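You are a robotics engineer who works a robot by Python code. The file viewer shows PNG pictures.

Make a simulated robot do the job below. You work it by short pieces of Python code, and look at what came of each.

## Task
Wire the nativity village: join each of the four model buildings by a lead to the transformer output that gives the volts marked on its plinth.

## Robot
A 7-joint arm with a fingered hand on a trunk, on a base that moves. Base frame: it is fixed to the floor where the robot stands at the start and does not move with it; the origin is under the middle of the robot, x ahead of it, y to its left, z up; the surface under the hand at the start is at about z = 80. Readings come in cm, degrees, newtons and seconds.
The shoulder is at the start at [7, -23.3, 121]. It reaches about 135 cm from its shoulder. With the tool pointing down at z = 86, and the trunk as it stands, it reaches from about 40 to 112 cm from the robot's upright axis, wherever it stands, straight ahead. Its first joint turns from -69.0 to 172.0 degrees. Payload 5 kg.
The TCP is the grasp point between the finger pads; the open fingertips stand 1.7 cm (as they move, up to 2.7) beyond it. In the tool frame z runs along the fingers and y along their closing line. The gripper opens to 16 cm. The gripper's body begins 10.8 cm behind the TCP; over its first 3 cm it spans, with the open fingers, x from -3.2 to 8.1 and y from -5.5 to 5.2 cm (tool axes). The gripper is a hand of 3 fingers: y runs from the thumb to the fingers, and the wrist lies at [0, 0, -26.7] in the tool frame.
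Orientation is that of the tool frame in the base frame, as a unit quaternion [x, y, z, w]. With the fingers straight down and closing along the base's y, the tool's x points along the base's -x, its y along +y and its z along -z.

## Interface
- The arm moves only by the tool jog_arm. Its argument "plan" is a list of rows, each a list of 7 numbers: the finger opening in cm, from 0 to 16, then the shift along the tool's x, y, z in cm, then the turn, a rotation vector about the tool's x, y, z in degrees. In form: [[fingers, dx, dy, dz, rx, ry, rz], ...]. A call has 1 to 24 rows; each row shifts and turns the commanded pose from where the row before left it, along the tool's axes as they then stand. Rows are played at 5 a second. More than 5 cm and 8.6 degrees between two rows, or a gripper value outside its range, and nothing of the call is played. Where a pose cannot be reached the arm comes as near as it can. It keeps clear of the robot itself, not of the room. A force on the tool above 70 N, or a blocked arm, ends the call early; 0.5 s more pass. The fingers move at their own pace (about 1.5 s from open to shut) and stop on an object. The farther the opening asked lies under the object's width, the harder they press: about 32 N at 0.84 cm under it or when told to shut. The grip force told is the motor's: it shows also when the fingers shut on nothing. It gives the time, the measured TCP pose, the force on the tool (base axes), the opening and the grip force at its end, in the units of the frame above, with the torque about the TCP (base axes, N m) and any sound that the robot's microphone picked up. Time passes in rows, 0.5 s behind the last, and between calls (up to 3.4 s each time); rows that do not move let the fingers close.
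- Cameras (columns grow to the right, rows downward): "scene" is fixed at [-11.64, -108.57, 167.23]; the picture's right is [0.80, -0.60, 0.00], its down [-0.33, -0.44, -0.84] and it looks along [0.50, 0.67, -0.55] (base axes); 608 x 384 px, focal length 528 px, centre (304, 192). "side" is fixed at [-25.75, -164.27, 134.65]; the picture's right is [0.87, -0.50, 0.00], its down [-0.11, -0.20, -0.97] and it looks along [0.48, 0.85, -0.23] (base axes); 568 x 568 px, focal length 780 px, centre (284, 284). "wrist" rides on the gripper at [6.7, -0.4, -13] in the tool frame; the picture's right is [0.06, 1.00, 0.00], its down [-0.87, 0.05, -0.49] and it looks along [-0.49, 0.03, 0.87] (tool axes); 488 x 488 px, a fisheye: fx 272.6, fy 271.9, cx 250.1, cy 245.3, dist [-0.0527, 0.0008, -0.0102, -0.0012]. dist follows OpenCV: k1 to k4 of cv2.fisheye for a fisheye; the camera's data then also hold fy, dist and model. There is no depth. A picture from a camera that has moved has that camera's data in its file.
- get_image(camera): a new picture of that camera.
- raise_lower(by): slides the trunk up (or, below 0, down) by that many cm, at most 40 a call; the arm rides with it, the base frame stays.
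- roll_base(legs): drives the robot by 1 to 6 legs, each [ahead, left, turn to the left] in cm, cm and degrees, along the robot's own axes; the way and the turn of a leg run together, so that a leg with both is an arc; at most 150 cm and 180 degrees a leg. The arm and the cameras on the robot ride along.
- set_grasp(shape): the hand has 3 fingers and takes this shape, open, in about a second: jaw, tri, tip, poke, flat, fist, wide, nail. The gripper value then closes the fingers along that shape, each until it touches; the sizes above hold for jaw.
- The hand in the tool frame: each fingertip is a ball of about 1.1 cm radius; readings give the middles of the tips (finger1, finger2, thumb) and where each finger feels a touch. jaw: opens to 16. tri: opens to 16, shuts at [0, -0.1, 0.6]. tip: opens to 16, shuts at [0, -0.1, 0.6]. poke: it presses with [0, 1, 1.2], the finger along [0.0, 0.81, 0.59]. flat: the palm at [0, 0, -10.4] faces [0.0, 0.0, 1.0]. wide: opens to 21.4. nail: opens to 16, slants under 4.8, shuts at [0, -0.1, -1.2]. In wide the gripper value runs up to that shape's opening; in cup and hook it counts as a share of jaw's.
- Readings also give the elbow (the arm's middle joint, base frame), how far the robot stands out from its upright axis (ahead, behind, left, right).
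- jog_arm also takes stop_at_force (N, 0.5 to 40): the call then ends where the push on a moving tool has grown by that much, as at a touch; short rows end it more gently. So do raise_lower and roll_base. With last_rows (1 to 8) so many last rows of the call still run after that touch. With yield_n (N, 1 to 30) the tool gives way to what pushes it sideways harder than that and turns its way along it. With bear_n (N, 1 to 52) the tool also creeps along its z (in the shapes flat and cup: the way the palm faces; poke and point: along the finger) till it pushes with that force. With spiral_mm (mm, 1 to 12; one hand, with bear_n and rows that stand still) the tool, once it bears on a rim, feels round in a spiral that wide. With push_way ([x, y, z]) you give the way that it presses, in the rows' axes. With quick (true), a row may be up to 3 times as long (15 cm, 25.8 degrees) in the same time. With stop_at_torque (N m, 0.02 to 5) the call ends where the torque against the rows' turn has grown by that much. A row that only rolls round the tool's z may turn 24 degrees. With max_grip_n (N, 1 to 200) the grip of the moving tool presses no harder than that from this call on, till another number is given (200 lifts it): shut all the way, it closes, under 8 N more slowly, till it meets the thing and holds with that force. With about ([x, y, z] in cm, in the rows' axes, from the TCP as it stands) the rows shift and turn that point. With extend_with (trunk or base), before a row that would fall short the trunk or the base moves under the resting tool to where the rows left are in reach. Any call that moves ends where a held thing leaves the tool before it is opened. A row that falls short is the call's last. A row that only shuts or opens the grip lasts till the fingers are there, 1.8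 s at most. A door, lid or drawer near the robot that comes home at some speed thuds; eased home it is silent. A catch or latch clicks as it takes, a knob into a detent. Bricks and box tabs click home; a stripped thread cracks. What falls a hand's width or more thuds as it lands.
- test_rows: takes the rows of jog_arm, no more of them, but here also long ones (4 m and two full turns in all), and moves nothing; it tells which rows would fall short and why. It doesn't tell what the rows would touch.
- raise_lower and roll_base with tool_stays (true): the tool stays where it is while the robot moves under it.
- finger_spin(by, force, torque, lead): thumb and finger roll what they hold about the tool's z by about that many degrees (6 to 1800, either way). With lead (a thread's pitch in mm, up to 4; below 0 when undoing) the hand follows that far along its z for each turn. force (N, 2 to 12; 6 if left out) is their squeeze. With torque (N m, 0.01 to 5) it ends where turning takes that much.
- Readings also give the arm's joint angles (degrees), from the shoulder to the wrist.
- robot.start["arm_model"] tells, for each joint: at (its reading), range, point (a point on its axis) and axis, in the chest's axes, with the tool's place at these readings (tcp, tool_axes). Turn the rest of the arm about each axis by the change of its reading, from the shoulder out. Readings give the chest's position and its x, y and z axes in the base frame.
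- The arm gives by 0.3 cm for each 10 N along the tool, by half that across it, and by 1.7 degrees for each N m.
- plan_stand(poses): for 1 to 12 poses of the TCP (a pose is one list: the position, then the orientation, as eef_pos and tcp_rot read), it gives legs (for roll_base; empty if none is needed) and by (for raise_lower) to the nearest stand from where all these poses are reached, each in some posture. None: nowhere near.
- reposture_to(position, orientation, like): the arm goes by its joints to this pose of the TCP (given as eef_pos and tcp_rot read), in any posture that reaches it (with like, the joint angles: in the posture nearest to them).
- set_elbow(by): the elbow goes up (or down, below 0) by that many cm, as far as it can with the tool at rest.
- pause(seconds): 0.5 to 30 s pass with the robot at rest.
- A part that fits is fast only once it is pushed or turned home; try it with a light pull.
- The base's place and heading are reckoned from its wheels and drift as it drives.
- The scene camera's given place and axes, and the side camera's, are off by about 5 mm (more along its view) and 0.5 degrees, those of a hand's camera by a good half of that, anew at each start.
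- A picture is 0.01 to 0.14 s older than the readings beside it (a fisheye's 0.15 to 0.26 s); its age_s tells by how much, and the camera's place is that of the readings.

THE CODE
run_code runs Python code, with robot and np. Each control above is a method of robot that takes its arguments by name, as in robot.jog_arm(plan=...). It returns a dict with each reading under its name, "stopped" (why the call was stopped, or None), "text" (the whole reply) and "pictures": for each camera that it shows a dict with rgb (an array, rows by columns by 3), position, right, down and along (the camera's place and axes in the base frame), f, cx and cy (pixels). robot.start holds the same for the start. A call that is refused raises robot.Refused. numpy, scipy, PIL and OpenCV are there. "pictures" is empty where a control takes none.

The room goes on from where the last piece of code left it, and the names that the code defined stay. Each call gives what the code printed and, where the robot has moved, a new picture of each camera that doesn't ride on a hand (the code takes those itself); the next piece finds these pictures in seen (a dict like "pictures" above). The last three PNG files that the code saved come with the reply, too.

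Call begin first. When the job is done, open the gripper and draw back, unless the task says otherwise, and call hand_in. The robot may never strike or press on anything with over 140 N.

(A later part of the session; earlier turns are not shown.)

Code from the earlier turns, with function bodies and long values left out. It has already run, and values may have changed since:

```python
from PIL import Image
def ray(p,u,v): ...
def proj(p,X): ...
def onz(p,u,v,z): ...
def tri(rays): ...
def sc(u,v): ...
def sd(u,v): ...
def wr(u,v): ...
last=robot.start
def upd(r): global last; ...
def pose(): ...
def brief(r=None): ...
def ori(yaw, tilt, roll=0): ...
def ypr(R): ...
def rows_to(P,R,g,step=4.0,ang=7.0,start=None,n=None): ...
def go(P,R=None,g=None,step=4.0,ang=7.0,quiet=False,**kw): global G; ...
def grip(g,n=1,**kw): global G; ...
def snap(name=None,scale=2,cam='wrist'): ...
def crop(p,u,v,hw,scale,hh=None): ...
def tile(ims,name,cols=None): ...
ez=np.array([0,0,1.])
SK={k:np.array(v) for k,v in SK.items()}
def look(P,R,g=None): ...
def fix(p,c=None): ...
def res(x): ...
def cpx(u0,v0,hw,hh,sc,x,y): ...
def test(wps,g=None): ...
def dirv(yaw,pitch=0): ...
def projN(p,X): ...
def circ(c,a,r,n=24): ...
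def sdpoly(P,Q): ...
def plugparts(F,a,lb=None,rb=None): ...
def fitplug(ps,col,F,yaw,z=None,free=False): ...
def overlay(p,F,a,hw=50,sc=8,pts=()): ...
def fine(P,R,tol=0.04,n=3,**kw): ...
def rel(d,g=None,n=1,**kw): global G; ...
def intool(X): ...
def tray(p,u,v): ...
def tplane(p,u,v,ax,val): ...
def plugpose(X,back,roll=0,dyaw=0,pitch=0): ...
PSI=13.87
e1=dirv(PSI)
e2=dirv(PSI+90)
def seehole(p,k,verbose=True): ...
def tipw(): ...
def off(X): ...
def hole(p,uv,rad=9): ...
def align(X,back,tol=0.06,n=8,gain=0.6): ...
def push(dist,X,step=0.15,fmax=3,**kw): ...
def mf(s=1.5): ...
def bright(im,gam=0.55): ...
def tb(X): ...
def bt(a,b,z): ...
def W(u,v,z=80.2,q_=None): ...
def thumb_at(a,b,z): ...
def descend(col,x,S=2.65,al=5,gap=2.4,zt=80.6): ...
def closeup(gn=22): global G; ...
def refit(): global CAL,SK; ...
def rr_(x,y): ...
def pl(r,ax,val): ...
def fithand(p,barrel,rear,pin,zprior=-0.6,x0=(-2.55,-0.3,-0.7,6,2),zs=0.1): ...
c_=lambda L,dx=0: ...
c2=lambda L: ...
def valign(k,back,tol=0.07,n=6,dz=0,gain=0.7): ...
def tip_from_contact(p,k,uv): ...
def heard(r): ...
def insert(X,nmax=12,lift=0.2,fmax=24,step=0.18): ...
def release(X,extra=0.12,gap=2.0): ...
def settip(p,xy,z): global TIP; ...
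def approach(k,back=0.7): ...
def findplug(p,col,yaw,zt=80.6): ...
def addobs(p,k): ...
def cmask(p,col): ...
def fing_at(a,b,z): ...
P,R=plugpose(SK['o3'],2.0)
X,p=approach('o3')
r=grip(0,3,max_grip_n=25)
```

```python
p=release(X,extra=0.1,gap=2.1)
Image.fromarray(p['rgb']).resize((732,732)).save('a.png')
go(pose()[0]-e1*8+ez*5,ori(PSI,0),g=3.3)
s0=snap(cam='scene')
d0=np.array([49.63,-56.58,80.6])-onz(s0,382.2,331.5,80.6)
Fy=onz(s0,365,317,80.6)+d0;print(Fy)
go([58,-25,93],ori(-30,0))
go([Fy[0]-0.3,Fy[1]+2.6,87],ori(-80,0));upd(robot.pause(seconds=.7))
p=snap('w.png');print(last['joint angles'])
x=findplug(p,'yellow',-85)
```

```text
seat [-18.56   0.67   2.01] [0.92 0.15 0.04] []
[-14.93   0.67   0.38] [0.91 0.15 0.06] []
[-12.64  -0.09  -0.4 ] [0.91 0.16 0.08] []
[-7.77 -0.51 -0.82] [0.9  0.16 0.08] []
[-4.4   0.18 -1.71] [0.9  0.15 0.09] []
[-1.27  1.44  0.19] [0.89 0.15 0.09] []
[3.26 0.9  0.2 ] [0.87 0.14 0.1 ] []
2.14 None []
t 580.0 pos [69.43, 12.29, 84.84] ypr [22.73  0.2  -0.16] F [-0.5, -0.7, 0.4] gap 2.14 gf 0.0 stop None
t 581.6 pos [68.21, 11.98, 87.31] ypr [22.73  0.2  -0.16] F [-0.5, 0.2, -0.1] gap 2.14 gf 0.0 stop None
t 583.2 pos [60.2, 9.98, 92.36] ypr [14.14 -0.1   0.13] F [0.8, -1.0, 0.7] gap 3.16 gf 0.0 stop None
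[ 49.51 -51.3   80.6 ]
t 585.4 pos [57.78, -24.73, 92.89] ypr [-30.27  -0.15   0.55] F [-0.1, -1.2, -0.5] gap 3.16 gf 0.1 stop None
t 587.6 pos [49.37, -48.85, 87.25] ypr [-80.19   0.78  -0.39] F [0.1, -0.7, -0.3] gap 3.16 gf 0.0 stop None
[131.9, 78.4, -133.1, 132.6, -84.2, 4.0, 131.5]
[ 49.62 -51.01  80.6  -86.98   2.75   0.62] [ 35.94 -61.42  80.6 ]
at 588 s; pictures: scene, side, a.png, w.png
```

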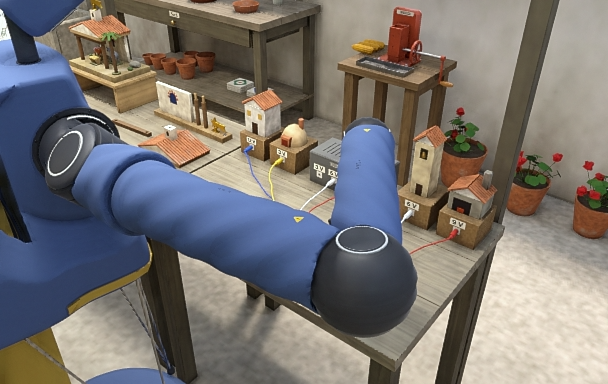

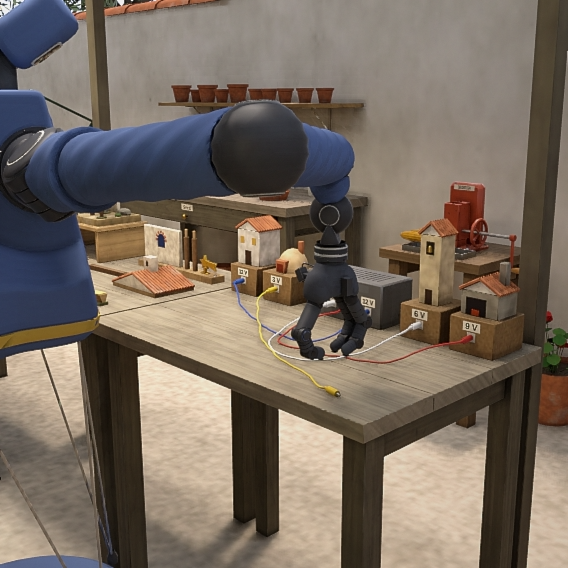

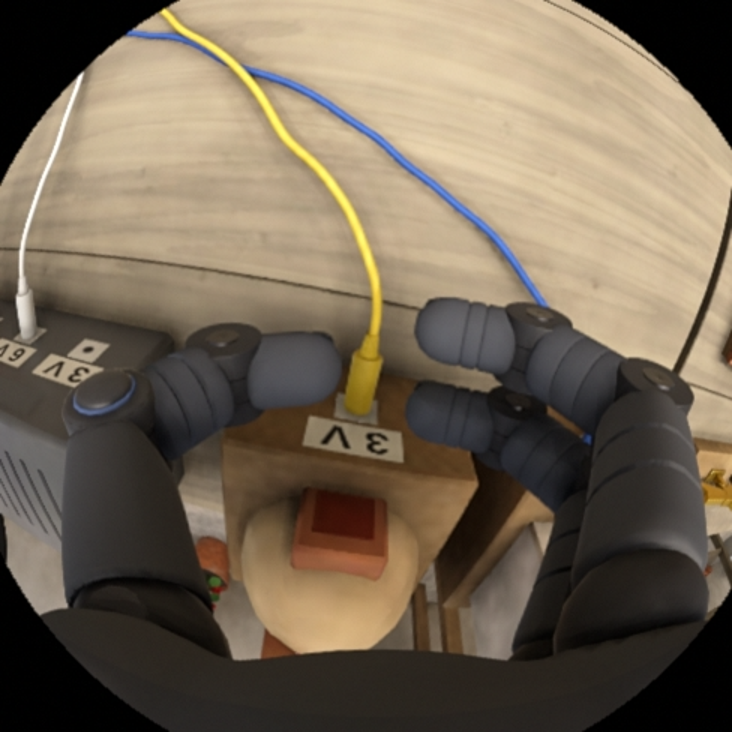

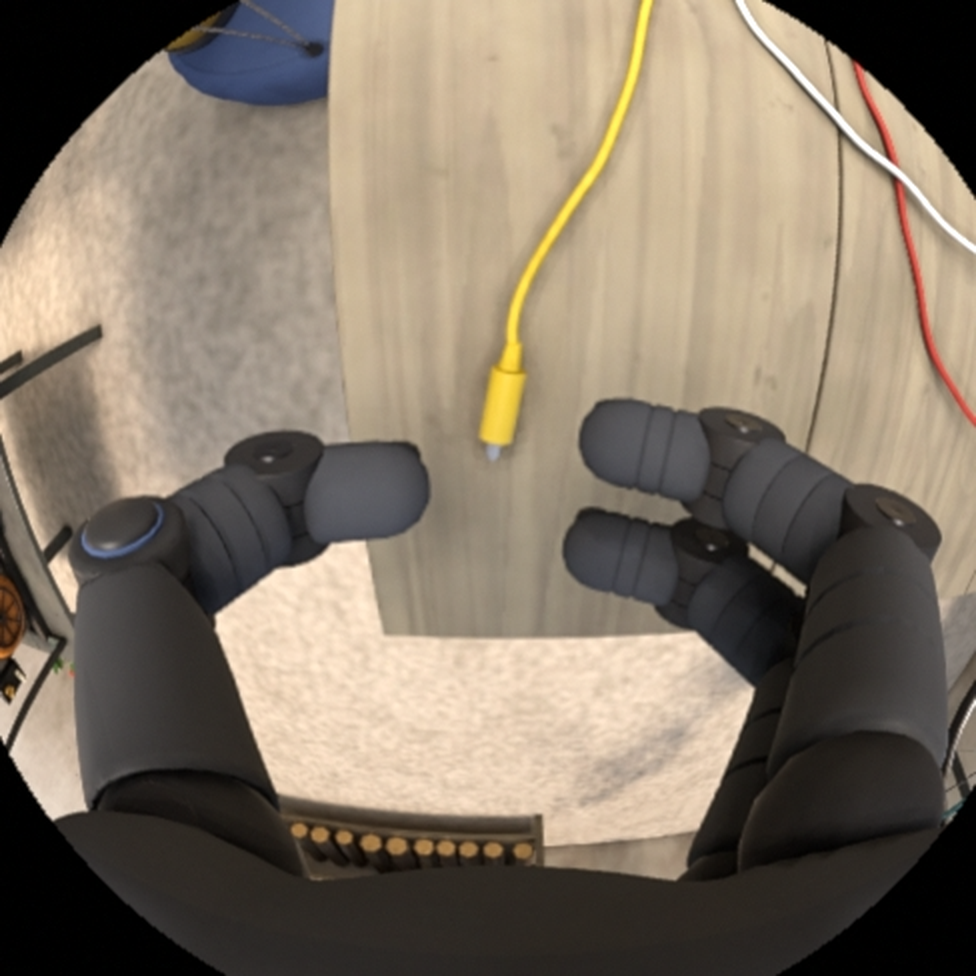

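```python
x=descend('yellow',x,S=2.6,gap=2.4);print(last['joint angles'])
```

```text
t 589.5 pos [49.37, -48.48, 82.69] ypr [-81.73   0.22  -0.26] F [0.3, -0.4, 0.0] gap 2.28 gf 0.1 stop None
t 591.2 pos [49.81, -48.38, 80.84] ypr [-82.62  -0.05   0.41] F [0.2, 0.5, 1.5] gap 2.31 gf 0.1 stop None
t 593.2 pos [49.65, -48.49, 79.73] ypr [-82.62   0.02   0.32] F [-0.9, 0.3, 1.0] gap 2.36 gf 0.0 stop stopped in row 7: the force on the tool changed by as much as was asked; the commanded pose now lies on the row's line, as far along as the tool got
[None, None, [0.0, -2.42, -0.18]]
fit [ 49.65 -51.19  80.45 -87.43   2.75   0.66] tool [-2.68 -0.34 -0.72] al 4.806107976632134 corr [-0.11 -0.1   0.  ]
fit [ 49.56 -50.99  80.63 -87.36   2.75   0.64] tool [-2.51 -0.18 -0.72] al 4.744455414901125 corr [0.02 0.08 0.  ]
[120.4, 78.4, -132.0, 130.8, -76.8, -4.1, 132.4]
at 595 s; pictures: scene, side, a.png
```

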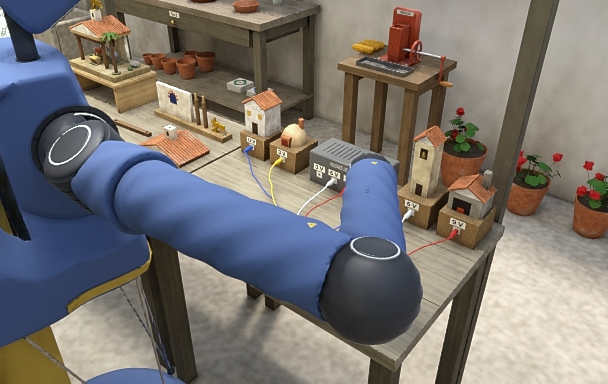

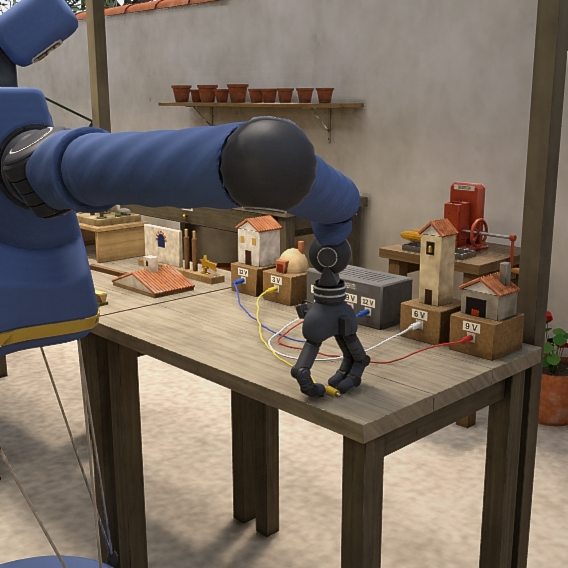

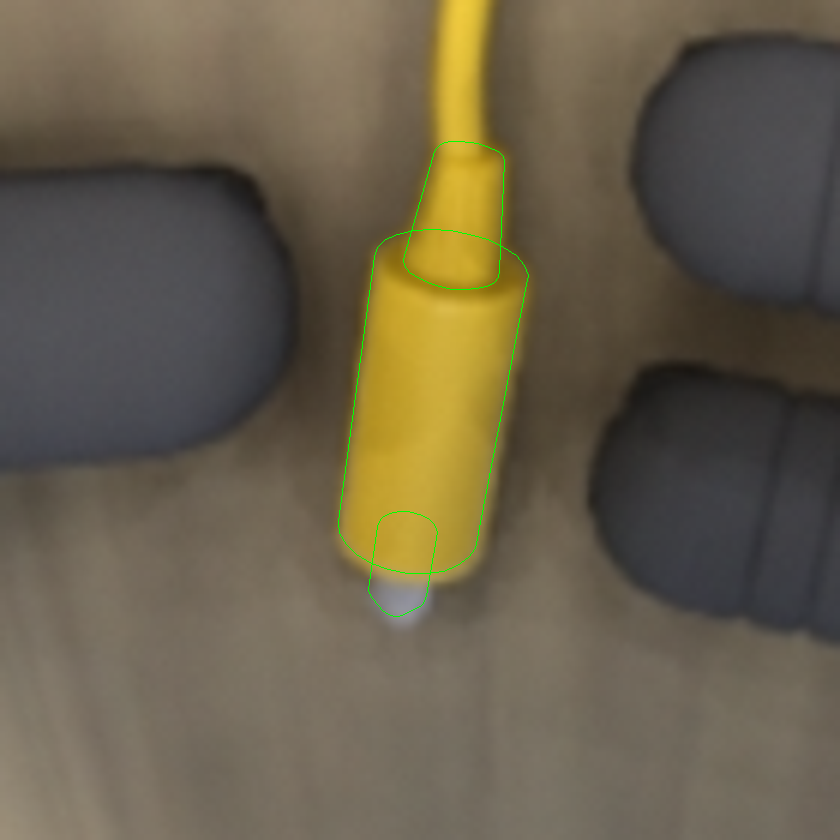

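```python
PP=closeup(22)
```

```text
0.56 [[1.27, 0.23, -0.93], [-1.46, 0.3, -0.92], [-0.06, -0.75, -0.96]] [49.55, -48.6, 79.87]
0.47 [[0.99, 0.42, -0.5], [-1.42, 0.27, -0.93], [-0.29, -0.69, -0.73]] None
0.28 [[1.14, 0.28, -0.49], [-1.29, 0.31, -0.78], [-0.25, -0.74, -0.68]] 22.2
0.14 [[1.07, 0.35, -0.38], [-1.41, 0.29, -0.86], [-0.35, -0.69, -0.57]] [[1.52, 0.96, -1.29], [-1.47, 1.04, -1.21], [0.01, -1.5, -1.34]]
at 602 s; pictures: scene, side, a.png
```

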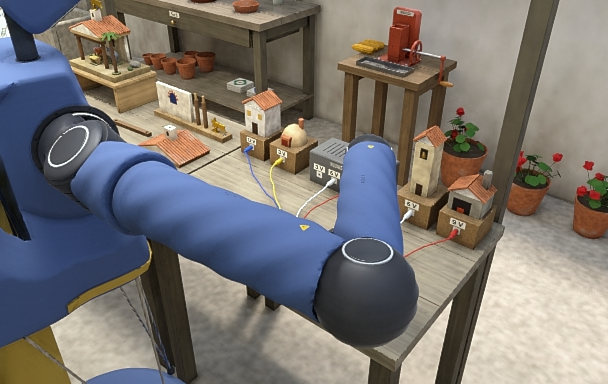

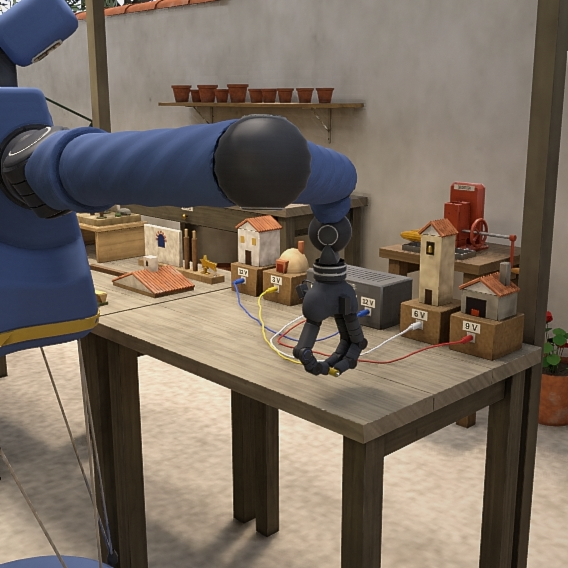

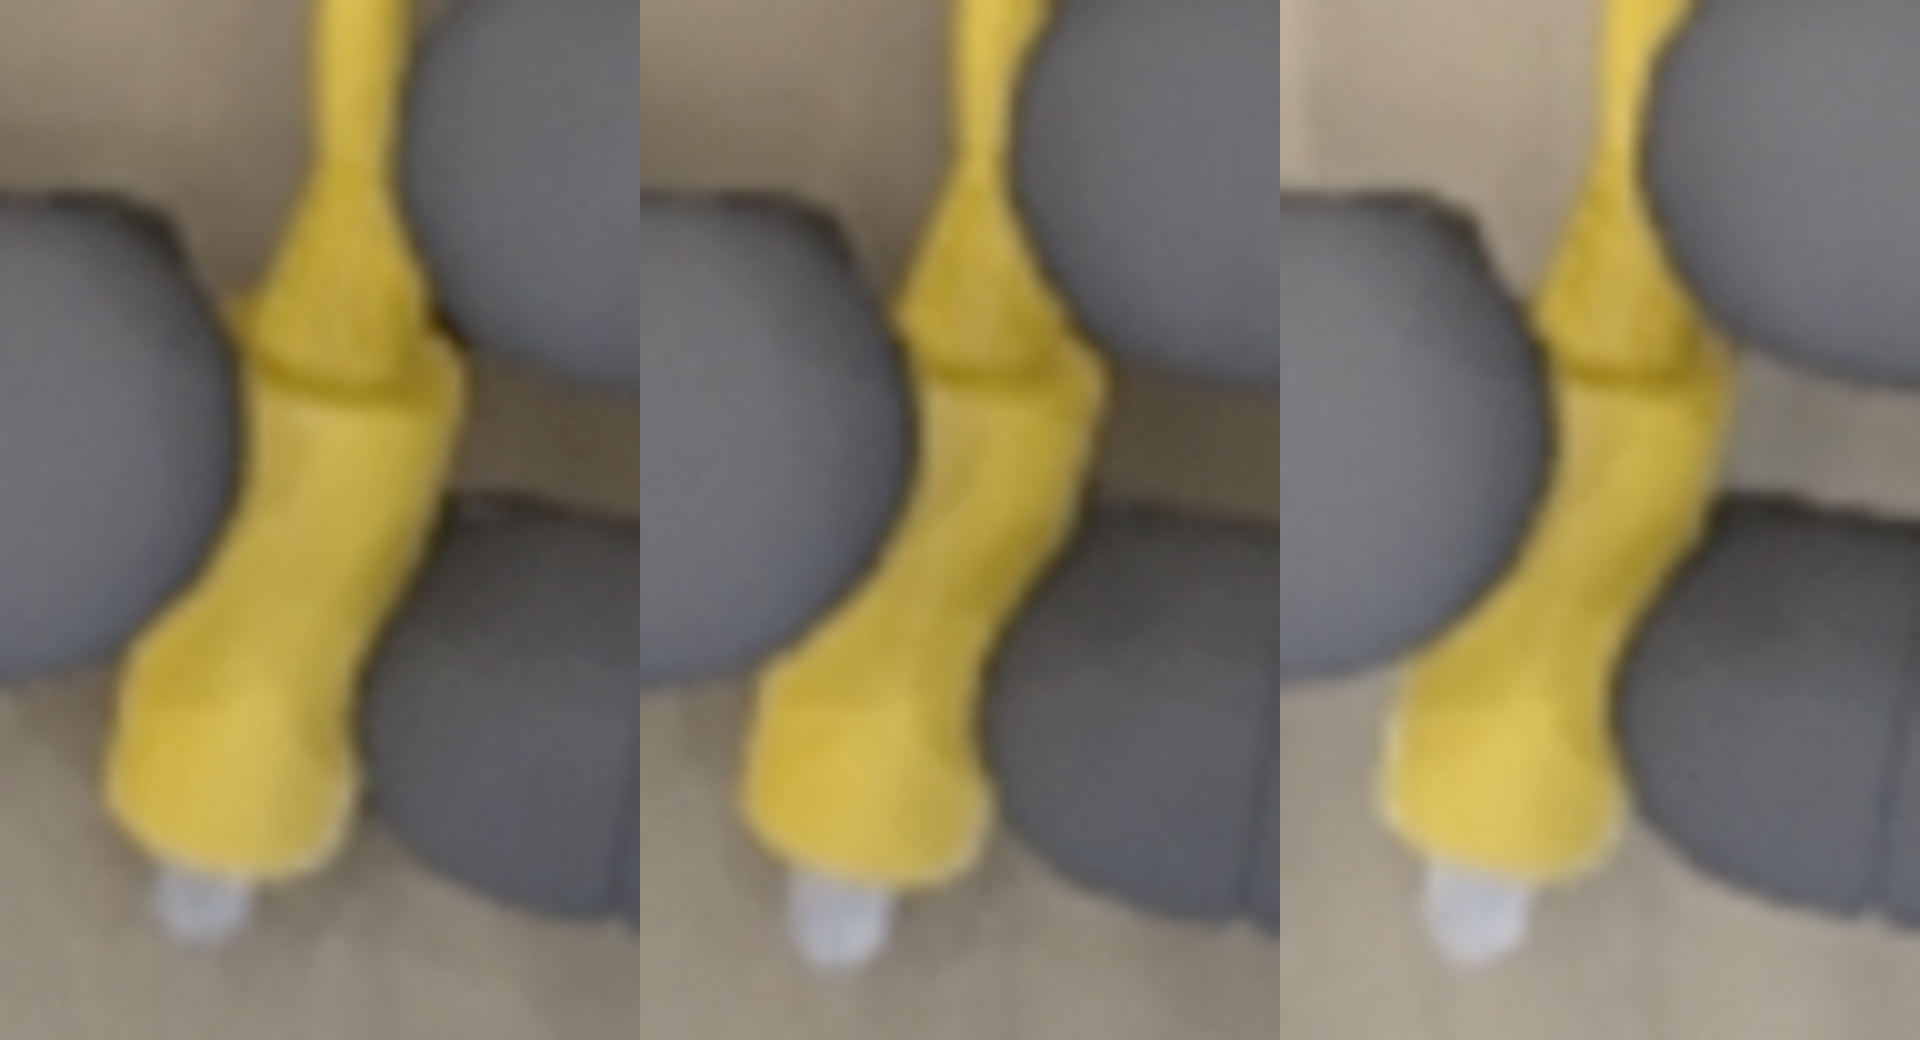

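```python
TIP=np.array([-3.7,-0.5,-0.95]);AL=9.5
go(bt(48,-52,89),ori(-35,0),step=1.2,ang=5)
go(bt(59,-36,89),ori(5,0),step=1.2,ang=5)
P,R=plugpose(SK['t3'],3.5,roll=-5)
go(P+ez*4,R,step=1.2,ang=5,stop_at_force=6)
upd(robot.pause(seconds=.5));print(last['touch'],last['finger_gap'],last['grasp_force'])
p=snap('w.png')
```

```text
t 605.5 pos [59.06, -38.81, 88.82] ypr [-35.17  -0.33  -0.1 ] F [0.7, -0.6, -0.3] gap 0.11 gf 21.8 stop None
t 609.3 pos [65.85, -20.81, 89.0] ypr [ 4.81  0.34 -0.13] F [0.2, -0.2, -0.1] gap 0.1 gf 22.6 stop None
t 616.9 pos [69.51, -3.04, 86.98] ypr [23.25 -0.99 -4.83] F [0.7, 0.2, -0.1] gap 0.1 gf 21.6 stop None
[[0.96, 0.31, -0.33], [-1.38, 0.3, -0.77], [-0.41, -0.73, -0.67]] 0.1 22.1
at 617 s; pictures: scene, side, w.png
```

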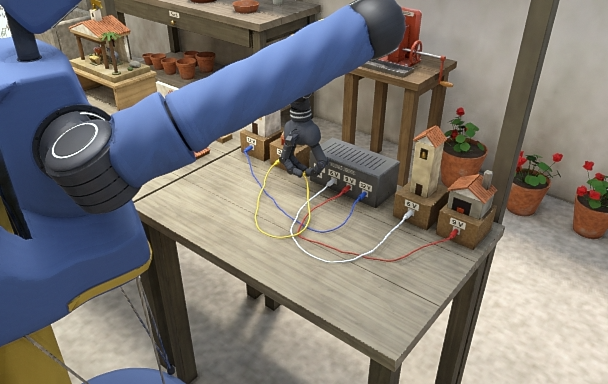

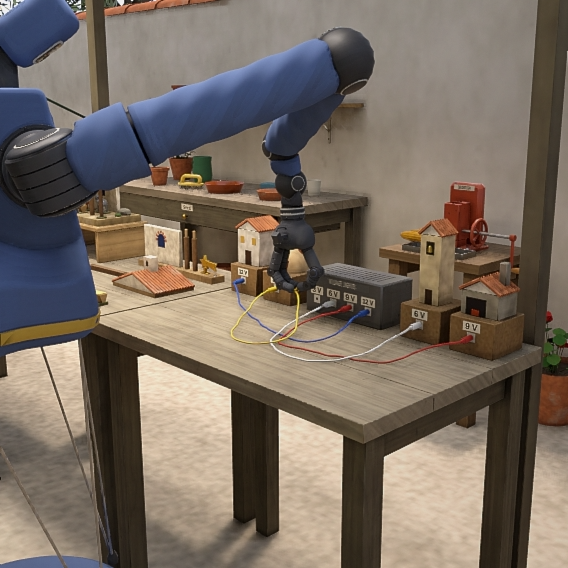

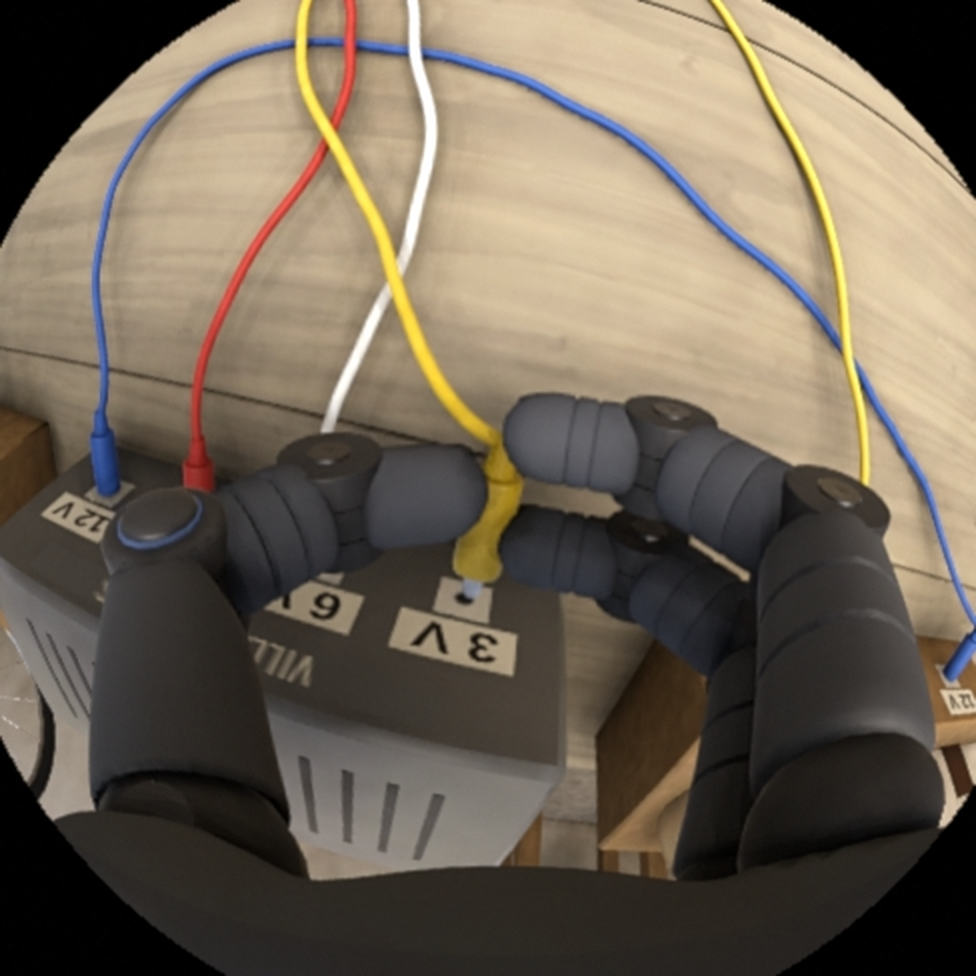

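```python
P,R=plugpose(SK['t3'],2.0,roll=-5)
go(P,R,step=0.8,stop_at_force=4)
upd(robot.pause(seconds=.5));p=snap();print(last['touch'])
bright(crop(p,243,275,42,10,58),.7).save('a.png');seehole(p,'t3')
```

```text
t 619.6 pos [71.13, -2.77, 83.03] ypr [23.96 -0.82 -4.98] F [0.4, -0.2, -0.1] gap 0.11 gf 21.9 stop None
[[1.04, 0.26, -0.34], [-1.43, 0.3, -0.79], [-0.4, -0.71, -0.52]]
hole px [228.98 321.78] pred [231.55 322.31] on face de2,dz -0.15930400022204588 0.008294239411824833
at 620 s; pictures: scene, side, a.png
```

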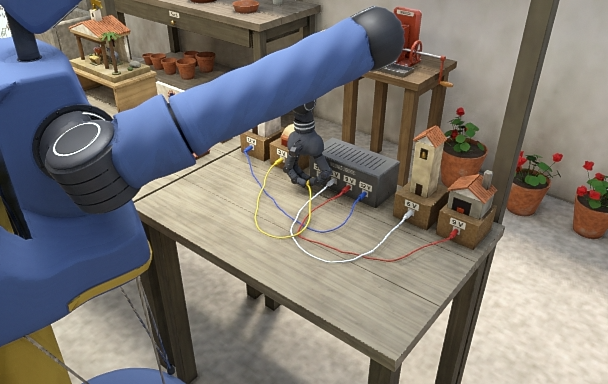

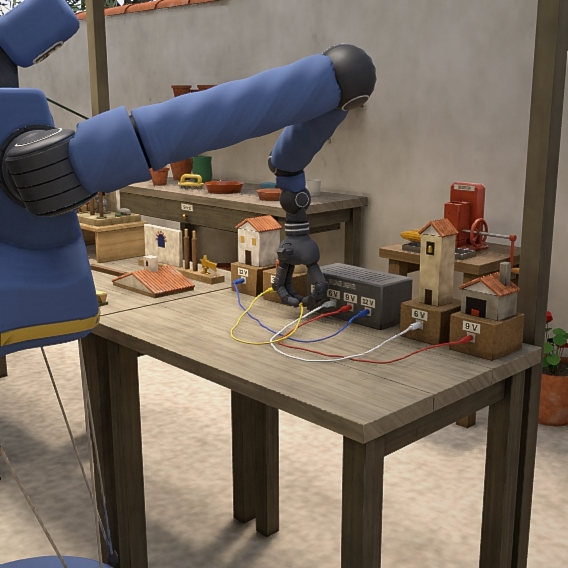

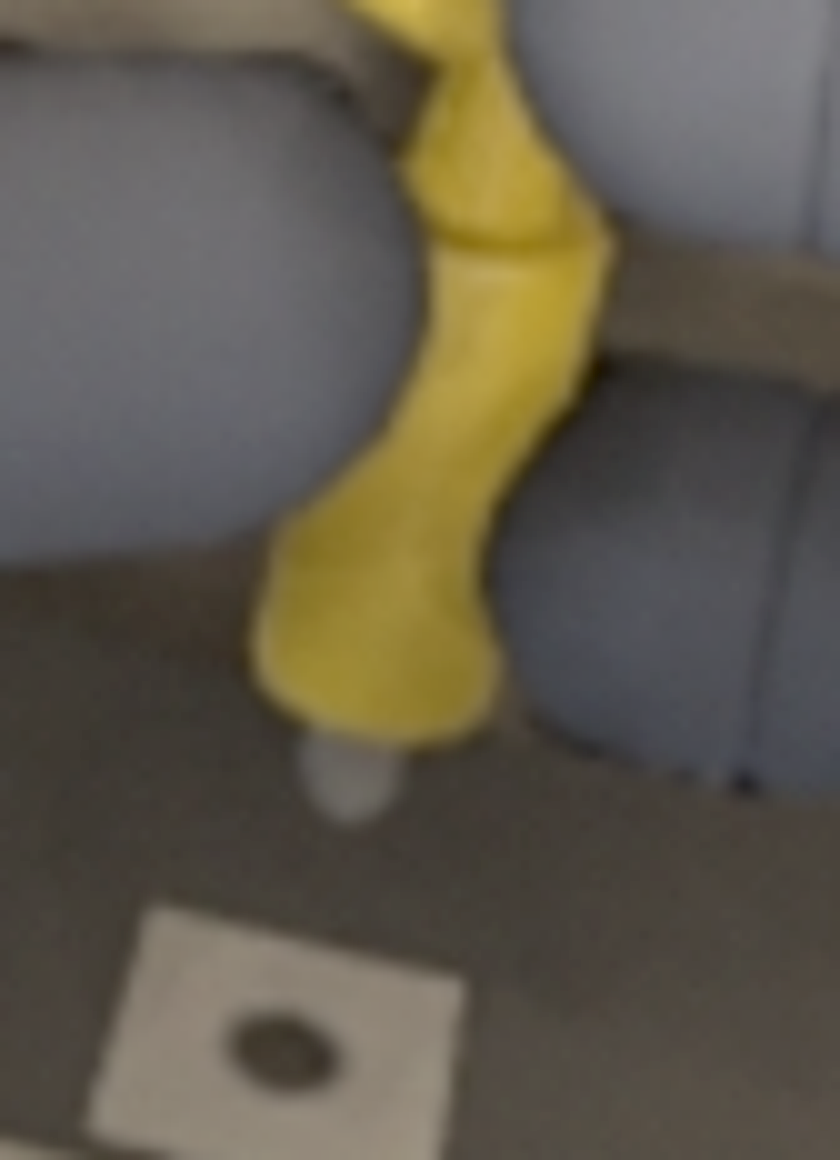

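```python
settip(p,(348,828),-0.8)
X,p=approach('t3')
```

```text
TIP [-3.64 -0.61 -0.8 ]
  vis off [-0.89 -0.15 -0.15]
  vis off [-0.77  0.07 -0.06]
  vis off [-0.67  0.17  0.04]
  vis off [-0.74  0.16  0.02]
  vis off [-0.74 -0.14 -0.03]
  vis off [-0.79 -0.18  0.06]
off [ 0.17 -0.1  -0.03] F(e1,e2,z) [-1.38  0.65  0.9 ] gap 0.11 touch [[0.99, 0.29, -0.47], [-1.4, 0.28, -0.86], [-0.33, -0.7, -0.64]] stopped in row 9: the force on the tool changed by as much as was asked; the commanded pose now lies on the row's line, as far along as the tool got []
[-0.7   0.57  0.49]
at 629 s; pictures: scene, side, a.png
```

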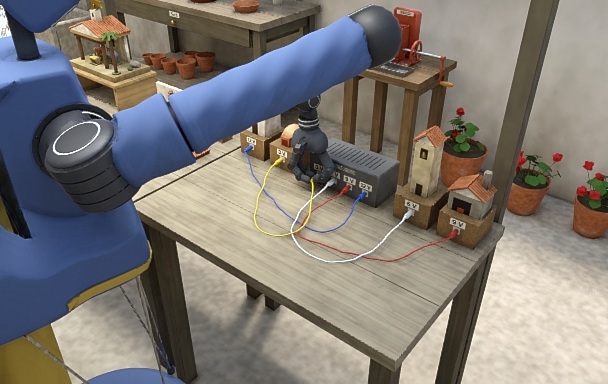

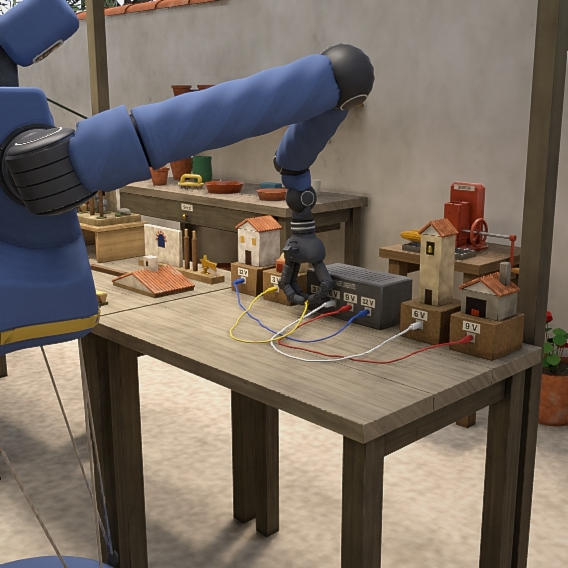

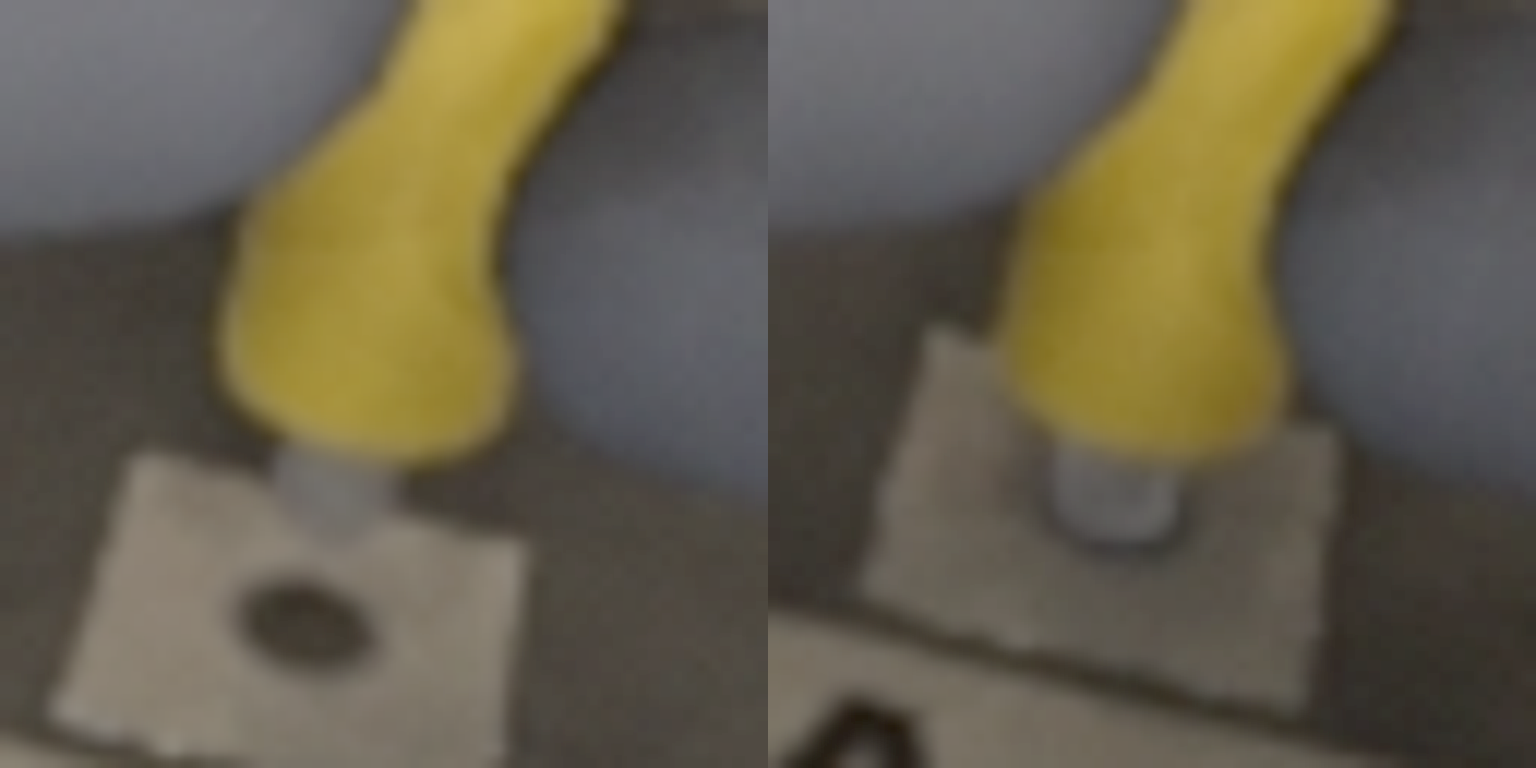

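```python
rel(e2*0.03+ez*0.05)
r=grip(0,3,max_grip_n=25);print(r['grasp_force'])
ok=insert(X,nmax=9,lift=0.3,fmax=17)
```

```text
24.9
0 off [ 0.15 -0.19  0.03] F [-2.45 -2.15 -0.6 ] gf 25.0 gap 0.06 tq [-0.01, 0.01, -0.06] t2 [-1.35, 0.27, -0.73] [] 
1 off [ 0.26 -0.11  0.16] F [-4.21 -1.54 -1.7 ] gf 24.3 gap 0.07 tq [0.0, 0.01, -0.08] t2 [-1.41, 0.3, -0.82] [] 
2 off [ 0.36 -0.13  0.19] F [-6.84  0.46 -2.65] gf 24.9 gap 0.04 tq [0.0, 0.05, 0.02] t2 [-1.38, 0.3, -0.81] [] 
3 off [ 0.46 -0.11  0.27] F [-10.06  -0.66  -1.62] gf 25.2 gap 0.05 tq [-0.02, -0.02, -0.04] t2 [-1.43, 0.29, -0.83] [] 
4 off [ 0.75 -0.06  0.2 ] F [-8.66  0.97 -2.6 ] gf 24.8 gap 0.05 tq [0.01, 0.01, 0.03] t2 [-1.39, 0.39, -0.71] [] 
5 off [ 1.01 -0.08  0.18] F [-9.15  0.23 -0.03] gf 24.9 gap 0.08 tq [0.03, -0.07, 0.0] t2 [-1.4, 0.4, -0.69] ['heard: snap']
at 639 s; pictures: scene, side, a.png
```

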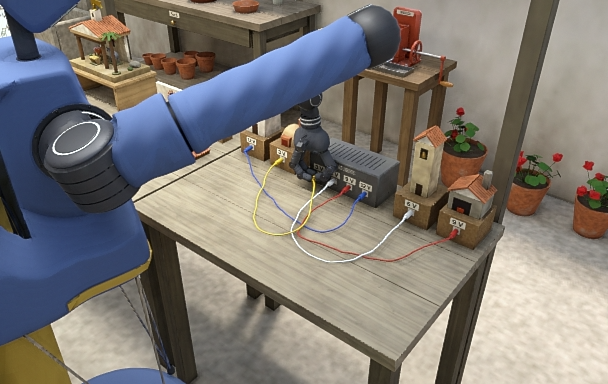

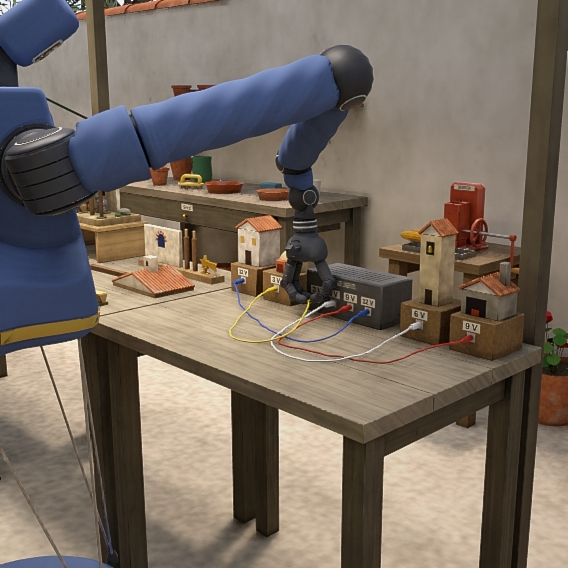

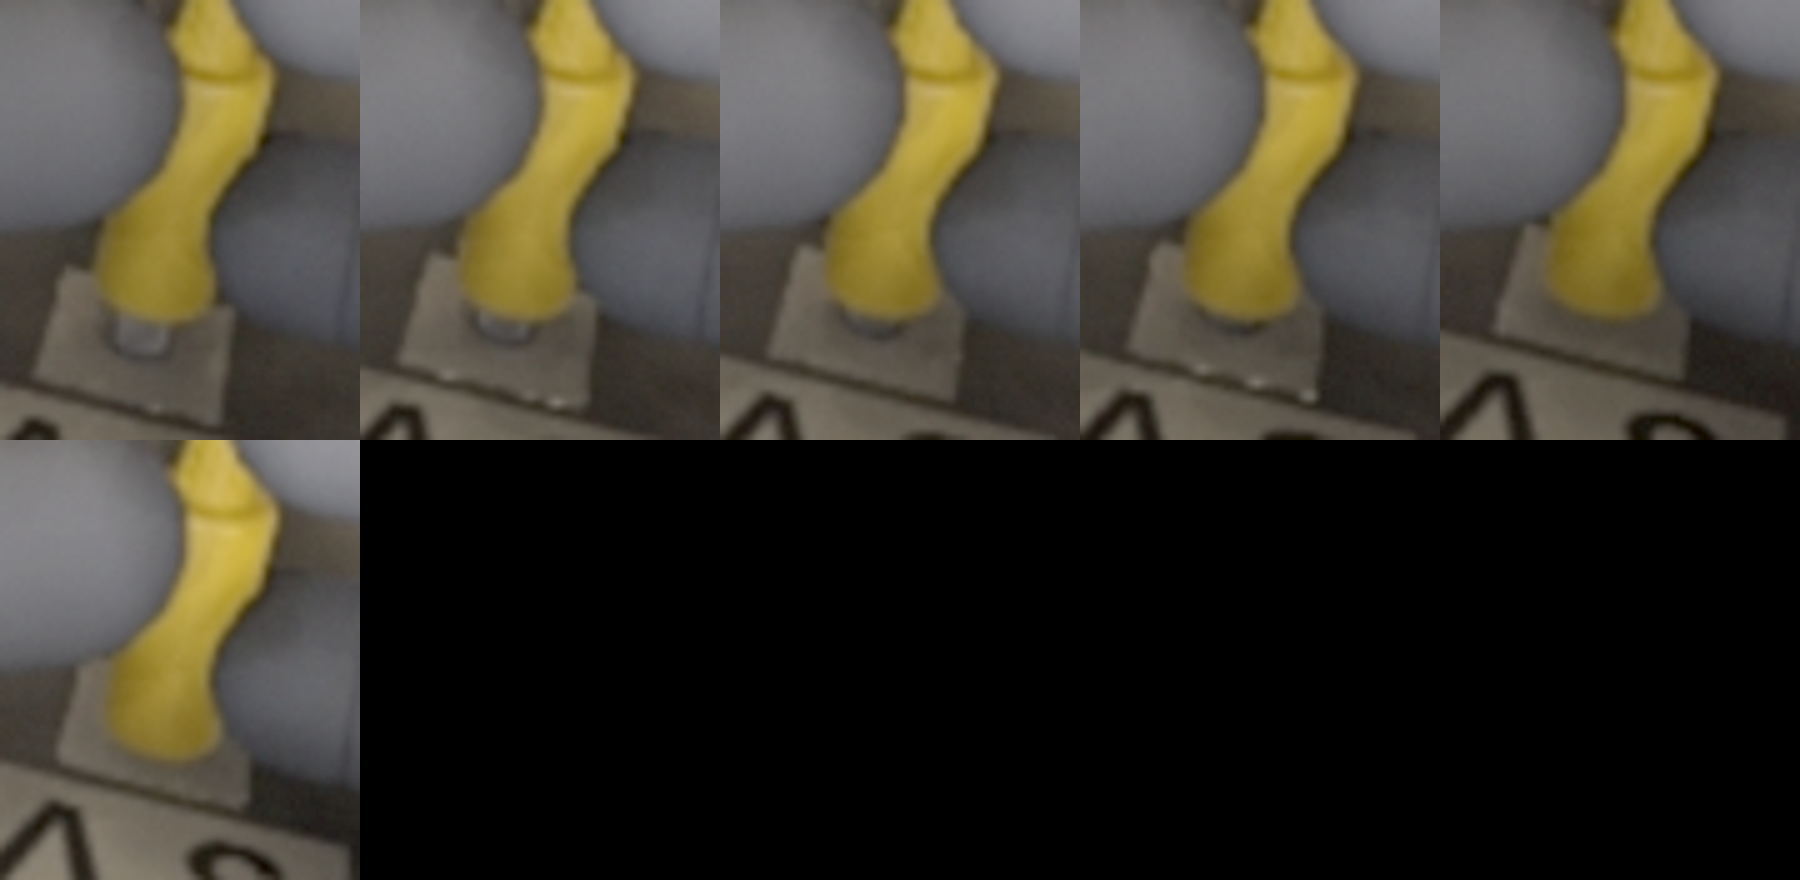

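```python
p=release(X,extra=0.14,gap=1.9)
go(pose()[0]+ez*6,ori(PSI,0),g=4.5)
C=(SK['t6']+SK['t9'])/2
go(C+e1*6+ez*10,ori(PSI,0));upd(robot.pause(seconds=.7))
p=snap();c=proj(fix(p),C);crop(p,c[0],c[1]-15,130,7,40).save('a.png')
go(C-e1*10+ez*11,ori(PSI,0))
ims=[]
for k in ['b6','f9']:
    go(SK[k]-e1*9+ez*9+e2*-4,ori(PSI-60,0));upd(robot.pause(seconds=.7))
    p=snap();c=proj(fix(p),SK[k]-e1*1);print(c);ims.append(bright(crop(p,c[0],c[1],40,6),.8))
go(C-e1*12+ez*12,ori(PSI,0))
for k in ['o3','h12']:
    go(SK[k]-e1*9+ez*9+e2*4,ori(PSI+60,0));upd(robot.pause(seconds=.7))
    p=snap();c=proj(fix(p),SK[k]-e1*1);print(c);ims.append(bright(crop(p,c[0],c[1],40,6),.8))
tile(ims,'b.png')
```

```text
seat [-12.37  -1.19   0.5 ] [ 1.02 -0.06  0.17] []
[-10.87  -0.71   0.41] [ 1.02 -0.06  0.18] []
[-6.13 -0.21 -0.27] [ 1.01 -0.06  0.19] []
[-0.92  0.5  -1.55] [ 1.01 -0.06  0.21] []
[ 3.49  0.77 -1.87] [ 1.   -0.07  0.23] []
1.82 None []
t 647.4 pos [73.05, -2.38, 84.95] ypr [23.82 -0.7  -5.  ] F [0.3, 0.0, -0.4] gap 1.82 gf 0.1 stop None
t 649.1 pos [71.73, -2.79, 87.54] ypr [23.82 -0.7  -5.  ] F [0.2, -0.3, -0.6] gap 1.82 gf 0.0 stop None
t 650.4 pos [71.42, -2.82, 93.55] ypr [13.67  0.04  0.34] F [-0.3, -0.2, -0.5] gap 4.69 gf 0.1 stop None
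t 651.7 pos [84.4, -7.99, 93.73] ypr [13.89 -0.11  0.01] F [-0.2, 1.0, -1.0] gap 4.63 gf 0.0 stop None
t 653.8 pos [69.02, -11.76, 95.03] ypr [14.36  0.21 -0.14] F [-0.3, -0.7, 0.4] gap 4.63 gf 0.1 stop None
t 656.0 pos [76.24, -37.94, 93.1] ypr [-46.31   0.09  -0.21] F [-0.4, 0.4, -0.2] gap 4.69 gf 0.1 stop None
[351.57 200.86]
t 658.0 pos [79.43, -51.56, 92.84] ypr [-46.26  -0.11  -0.04] F [-0.3, -0.5, -0.4] gap 4.69 gf 0.1 stop None
[355.84 198.99]
t 661.4 pos [66.84, -12.24, 95.97] ypr [14.25  0.33 -0.16] F [-0.1, 0.3, 0.6] gap 4.69 gf 0.0 stop None
t 663.7 pos [63.22, 14.88, 93.3] ypr [73.58  0.14  0.18] F [-0.3, -0.5, -0.3] gap 4.69 gf 0.1 stop None
[147.53 186.2 ]
t 665.7 pos [60.07, 28.34, 92.92] ypr [74.06 -0.    0.  ] F [-0.1, -0.2, 0.4] gap 4.69 gf 0.1 stop None
[144.54 185.37]
at 666 s; pictures: scene, side, w.png, a.png, b.png
```

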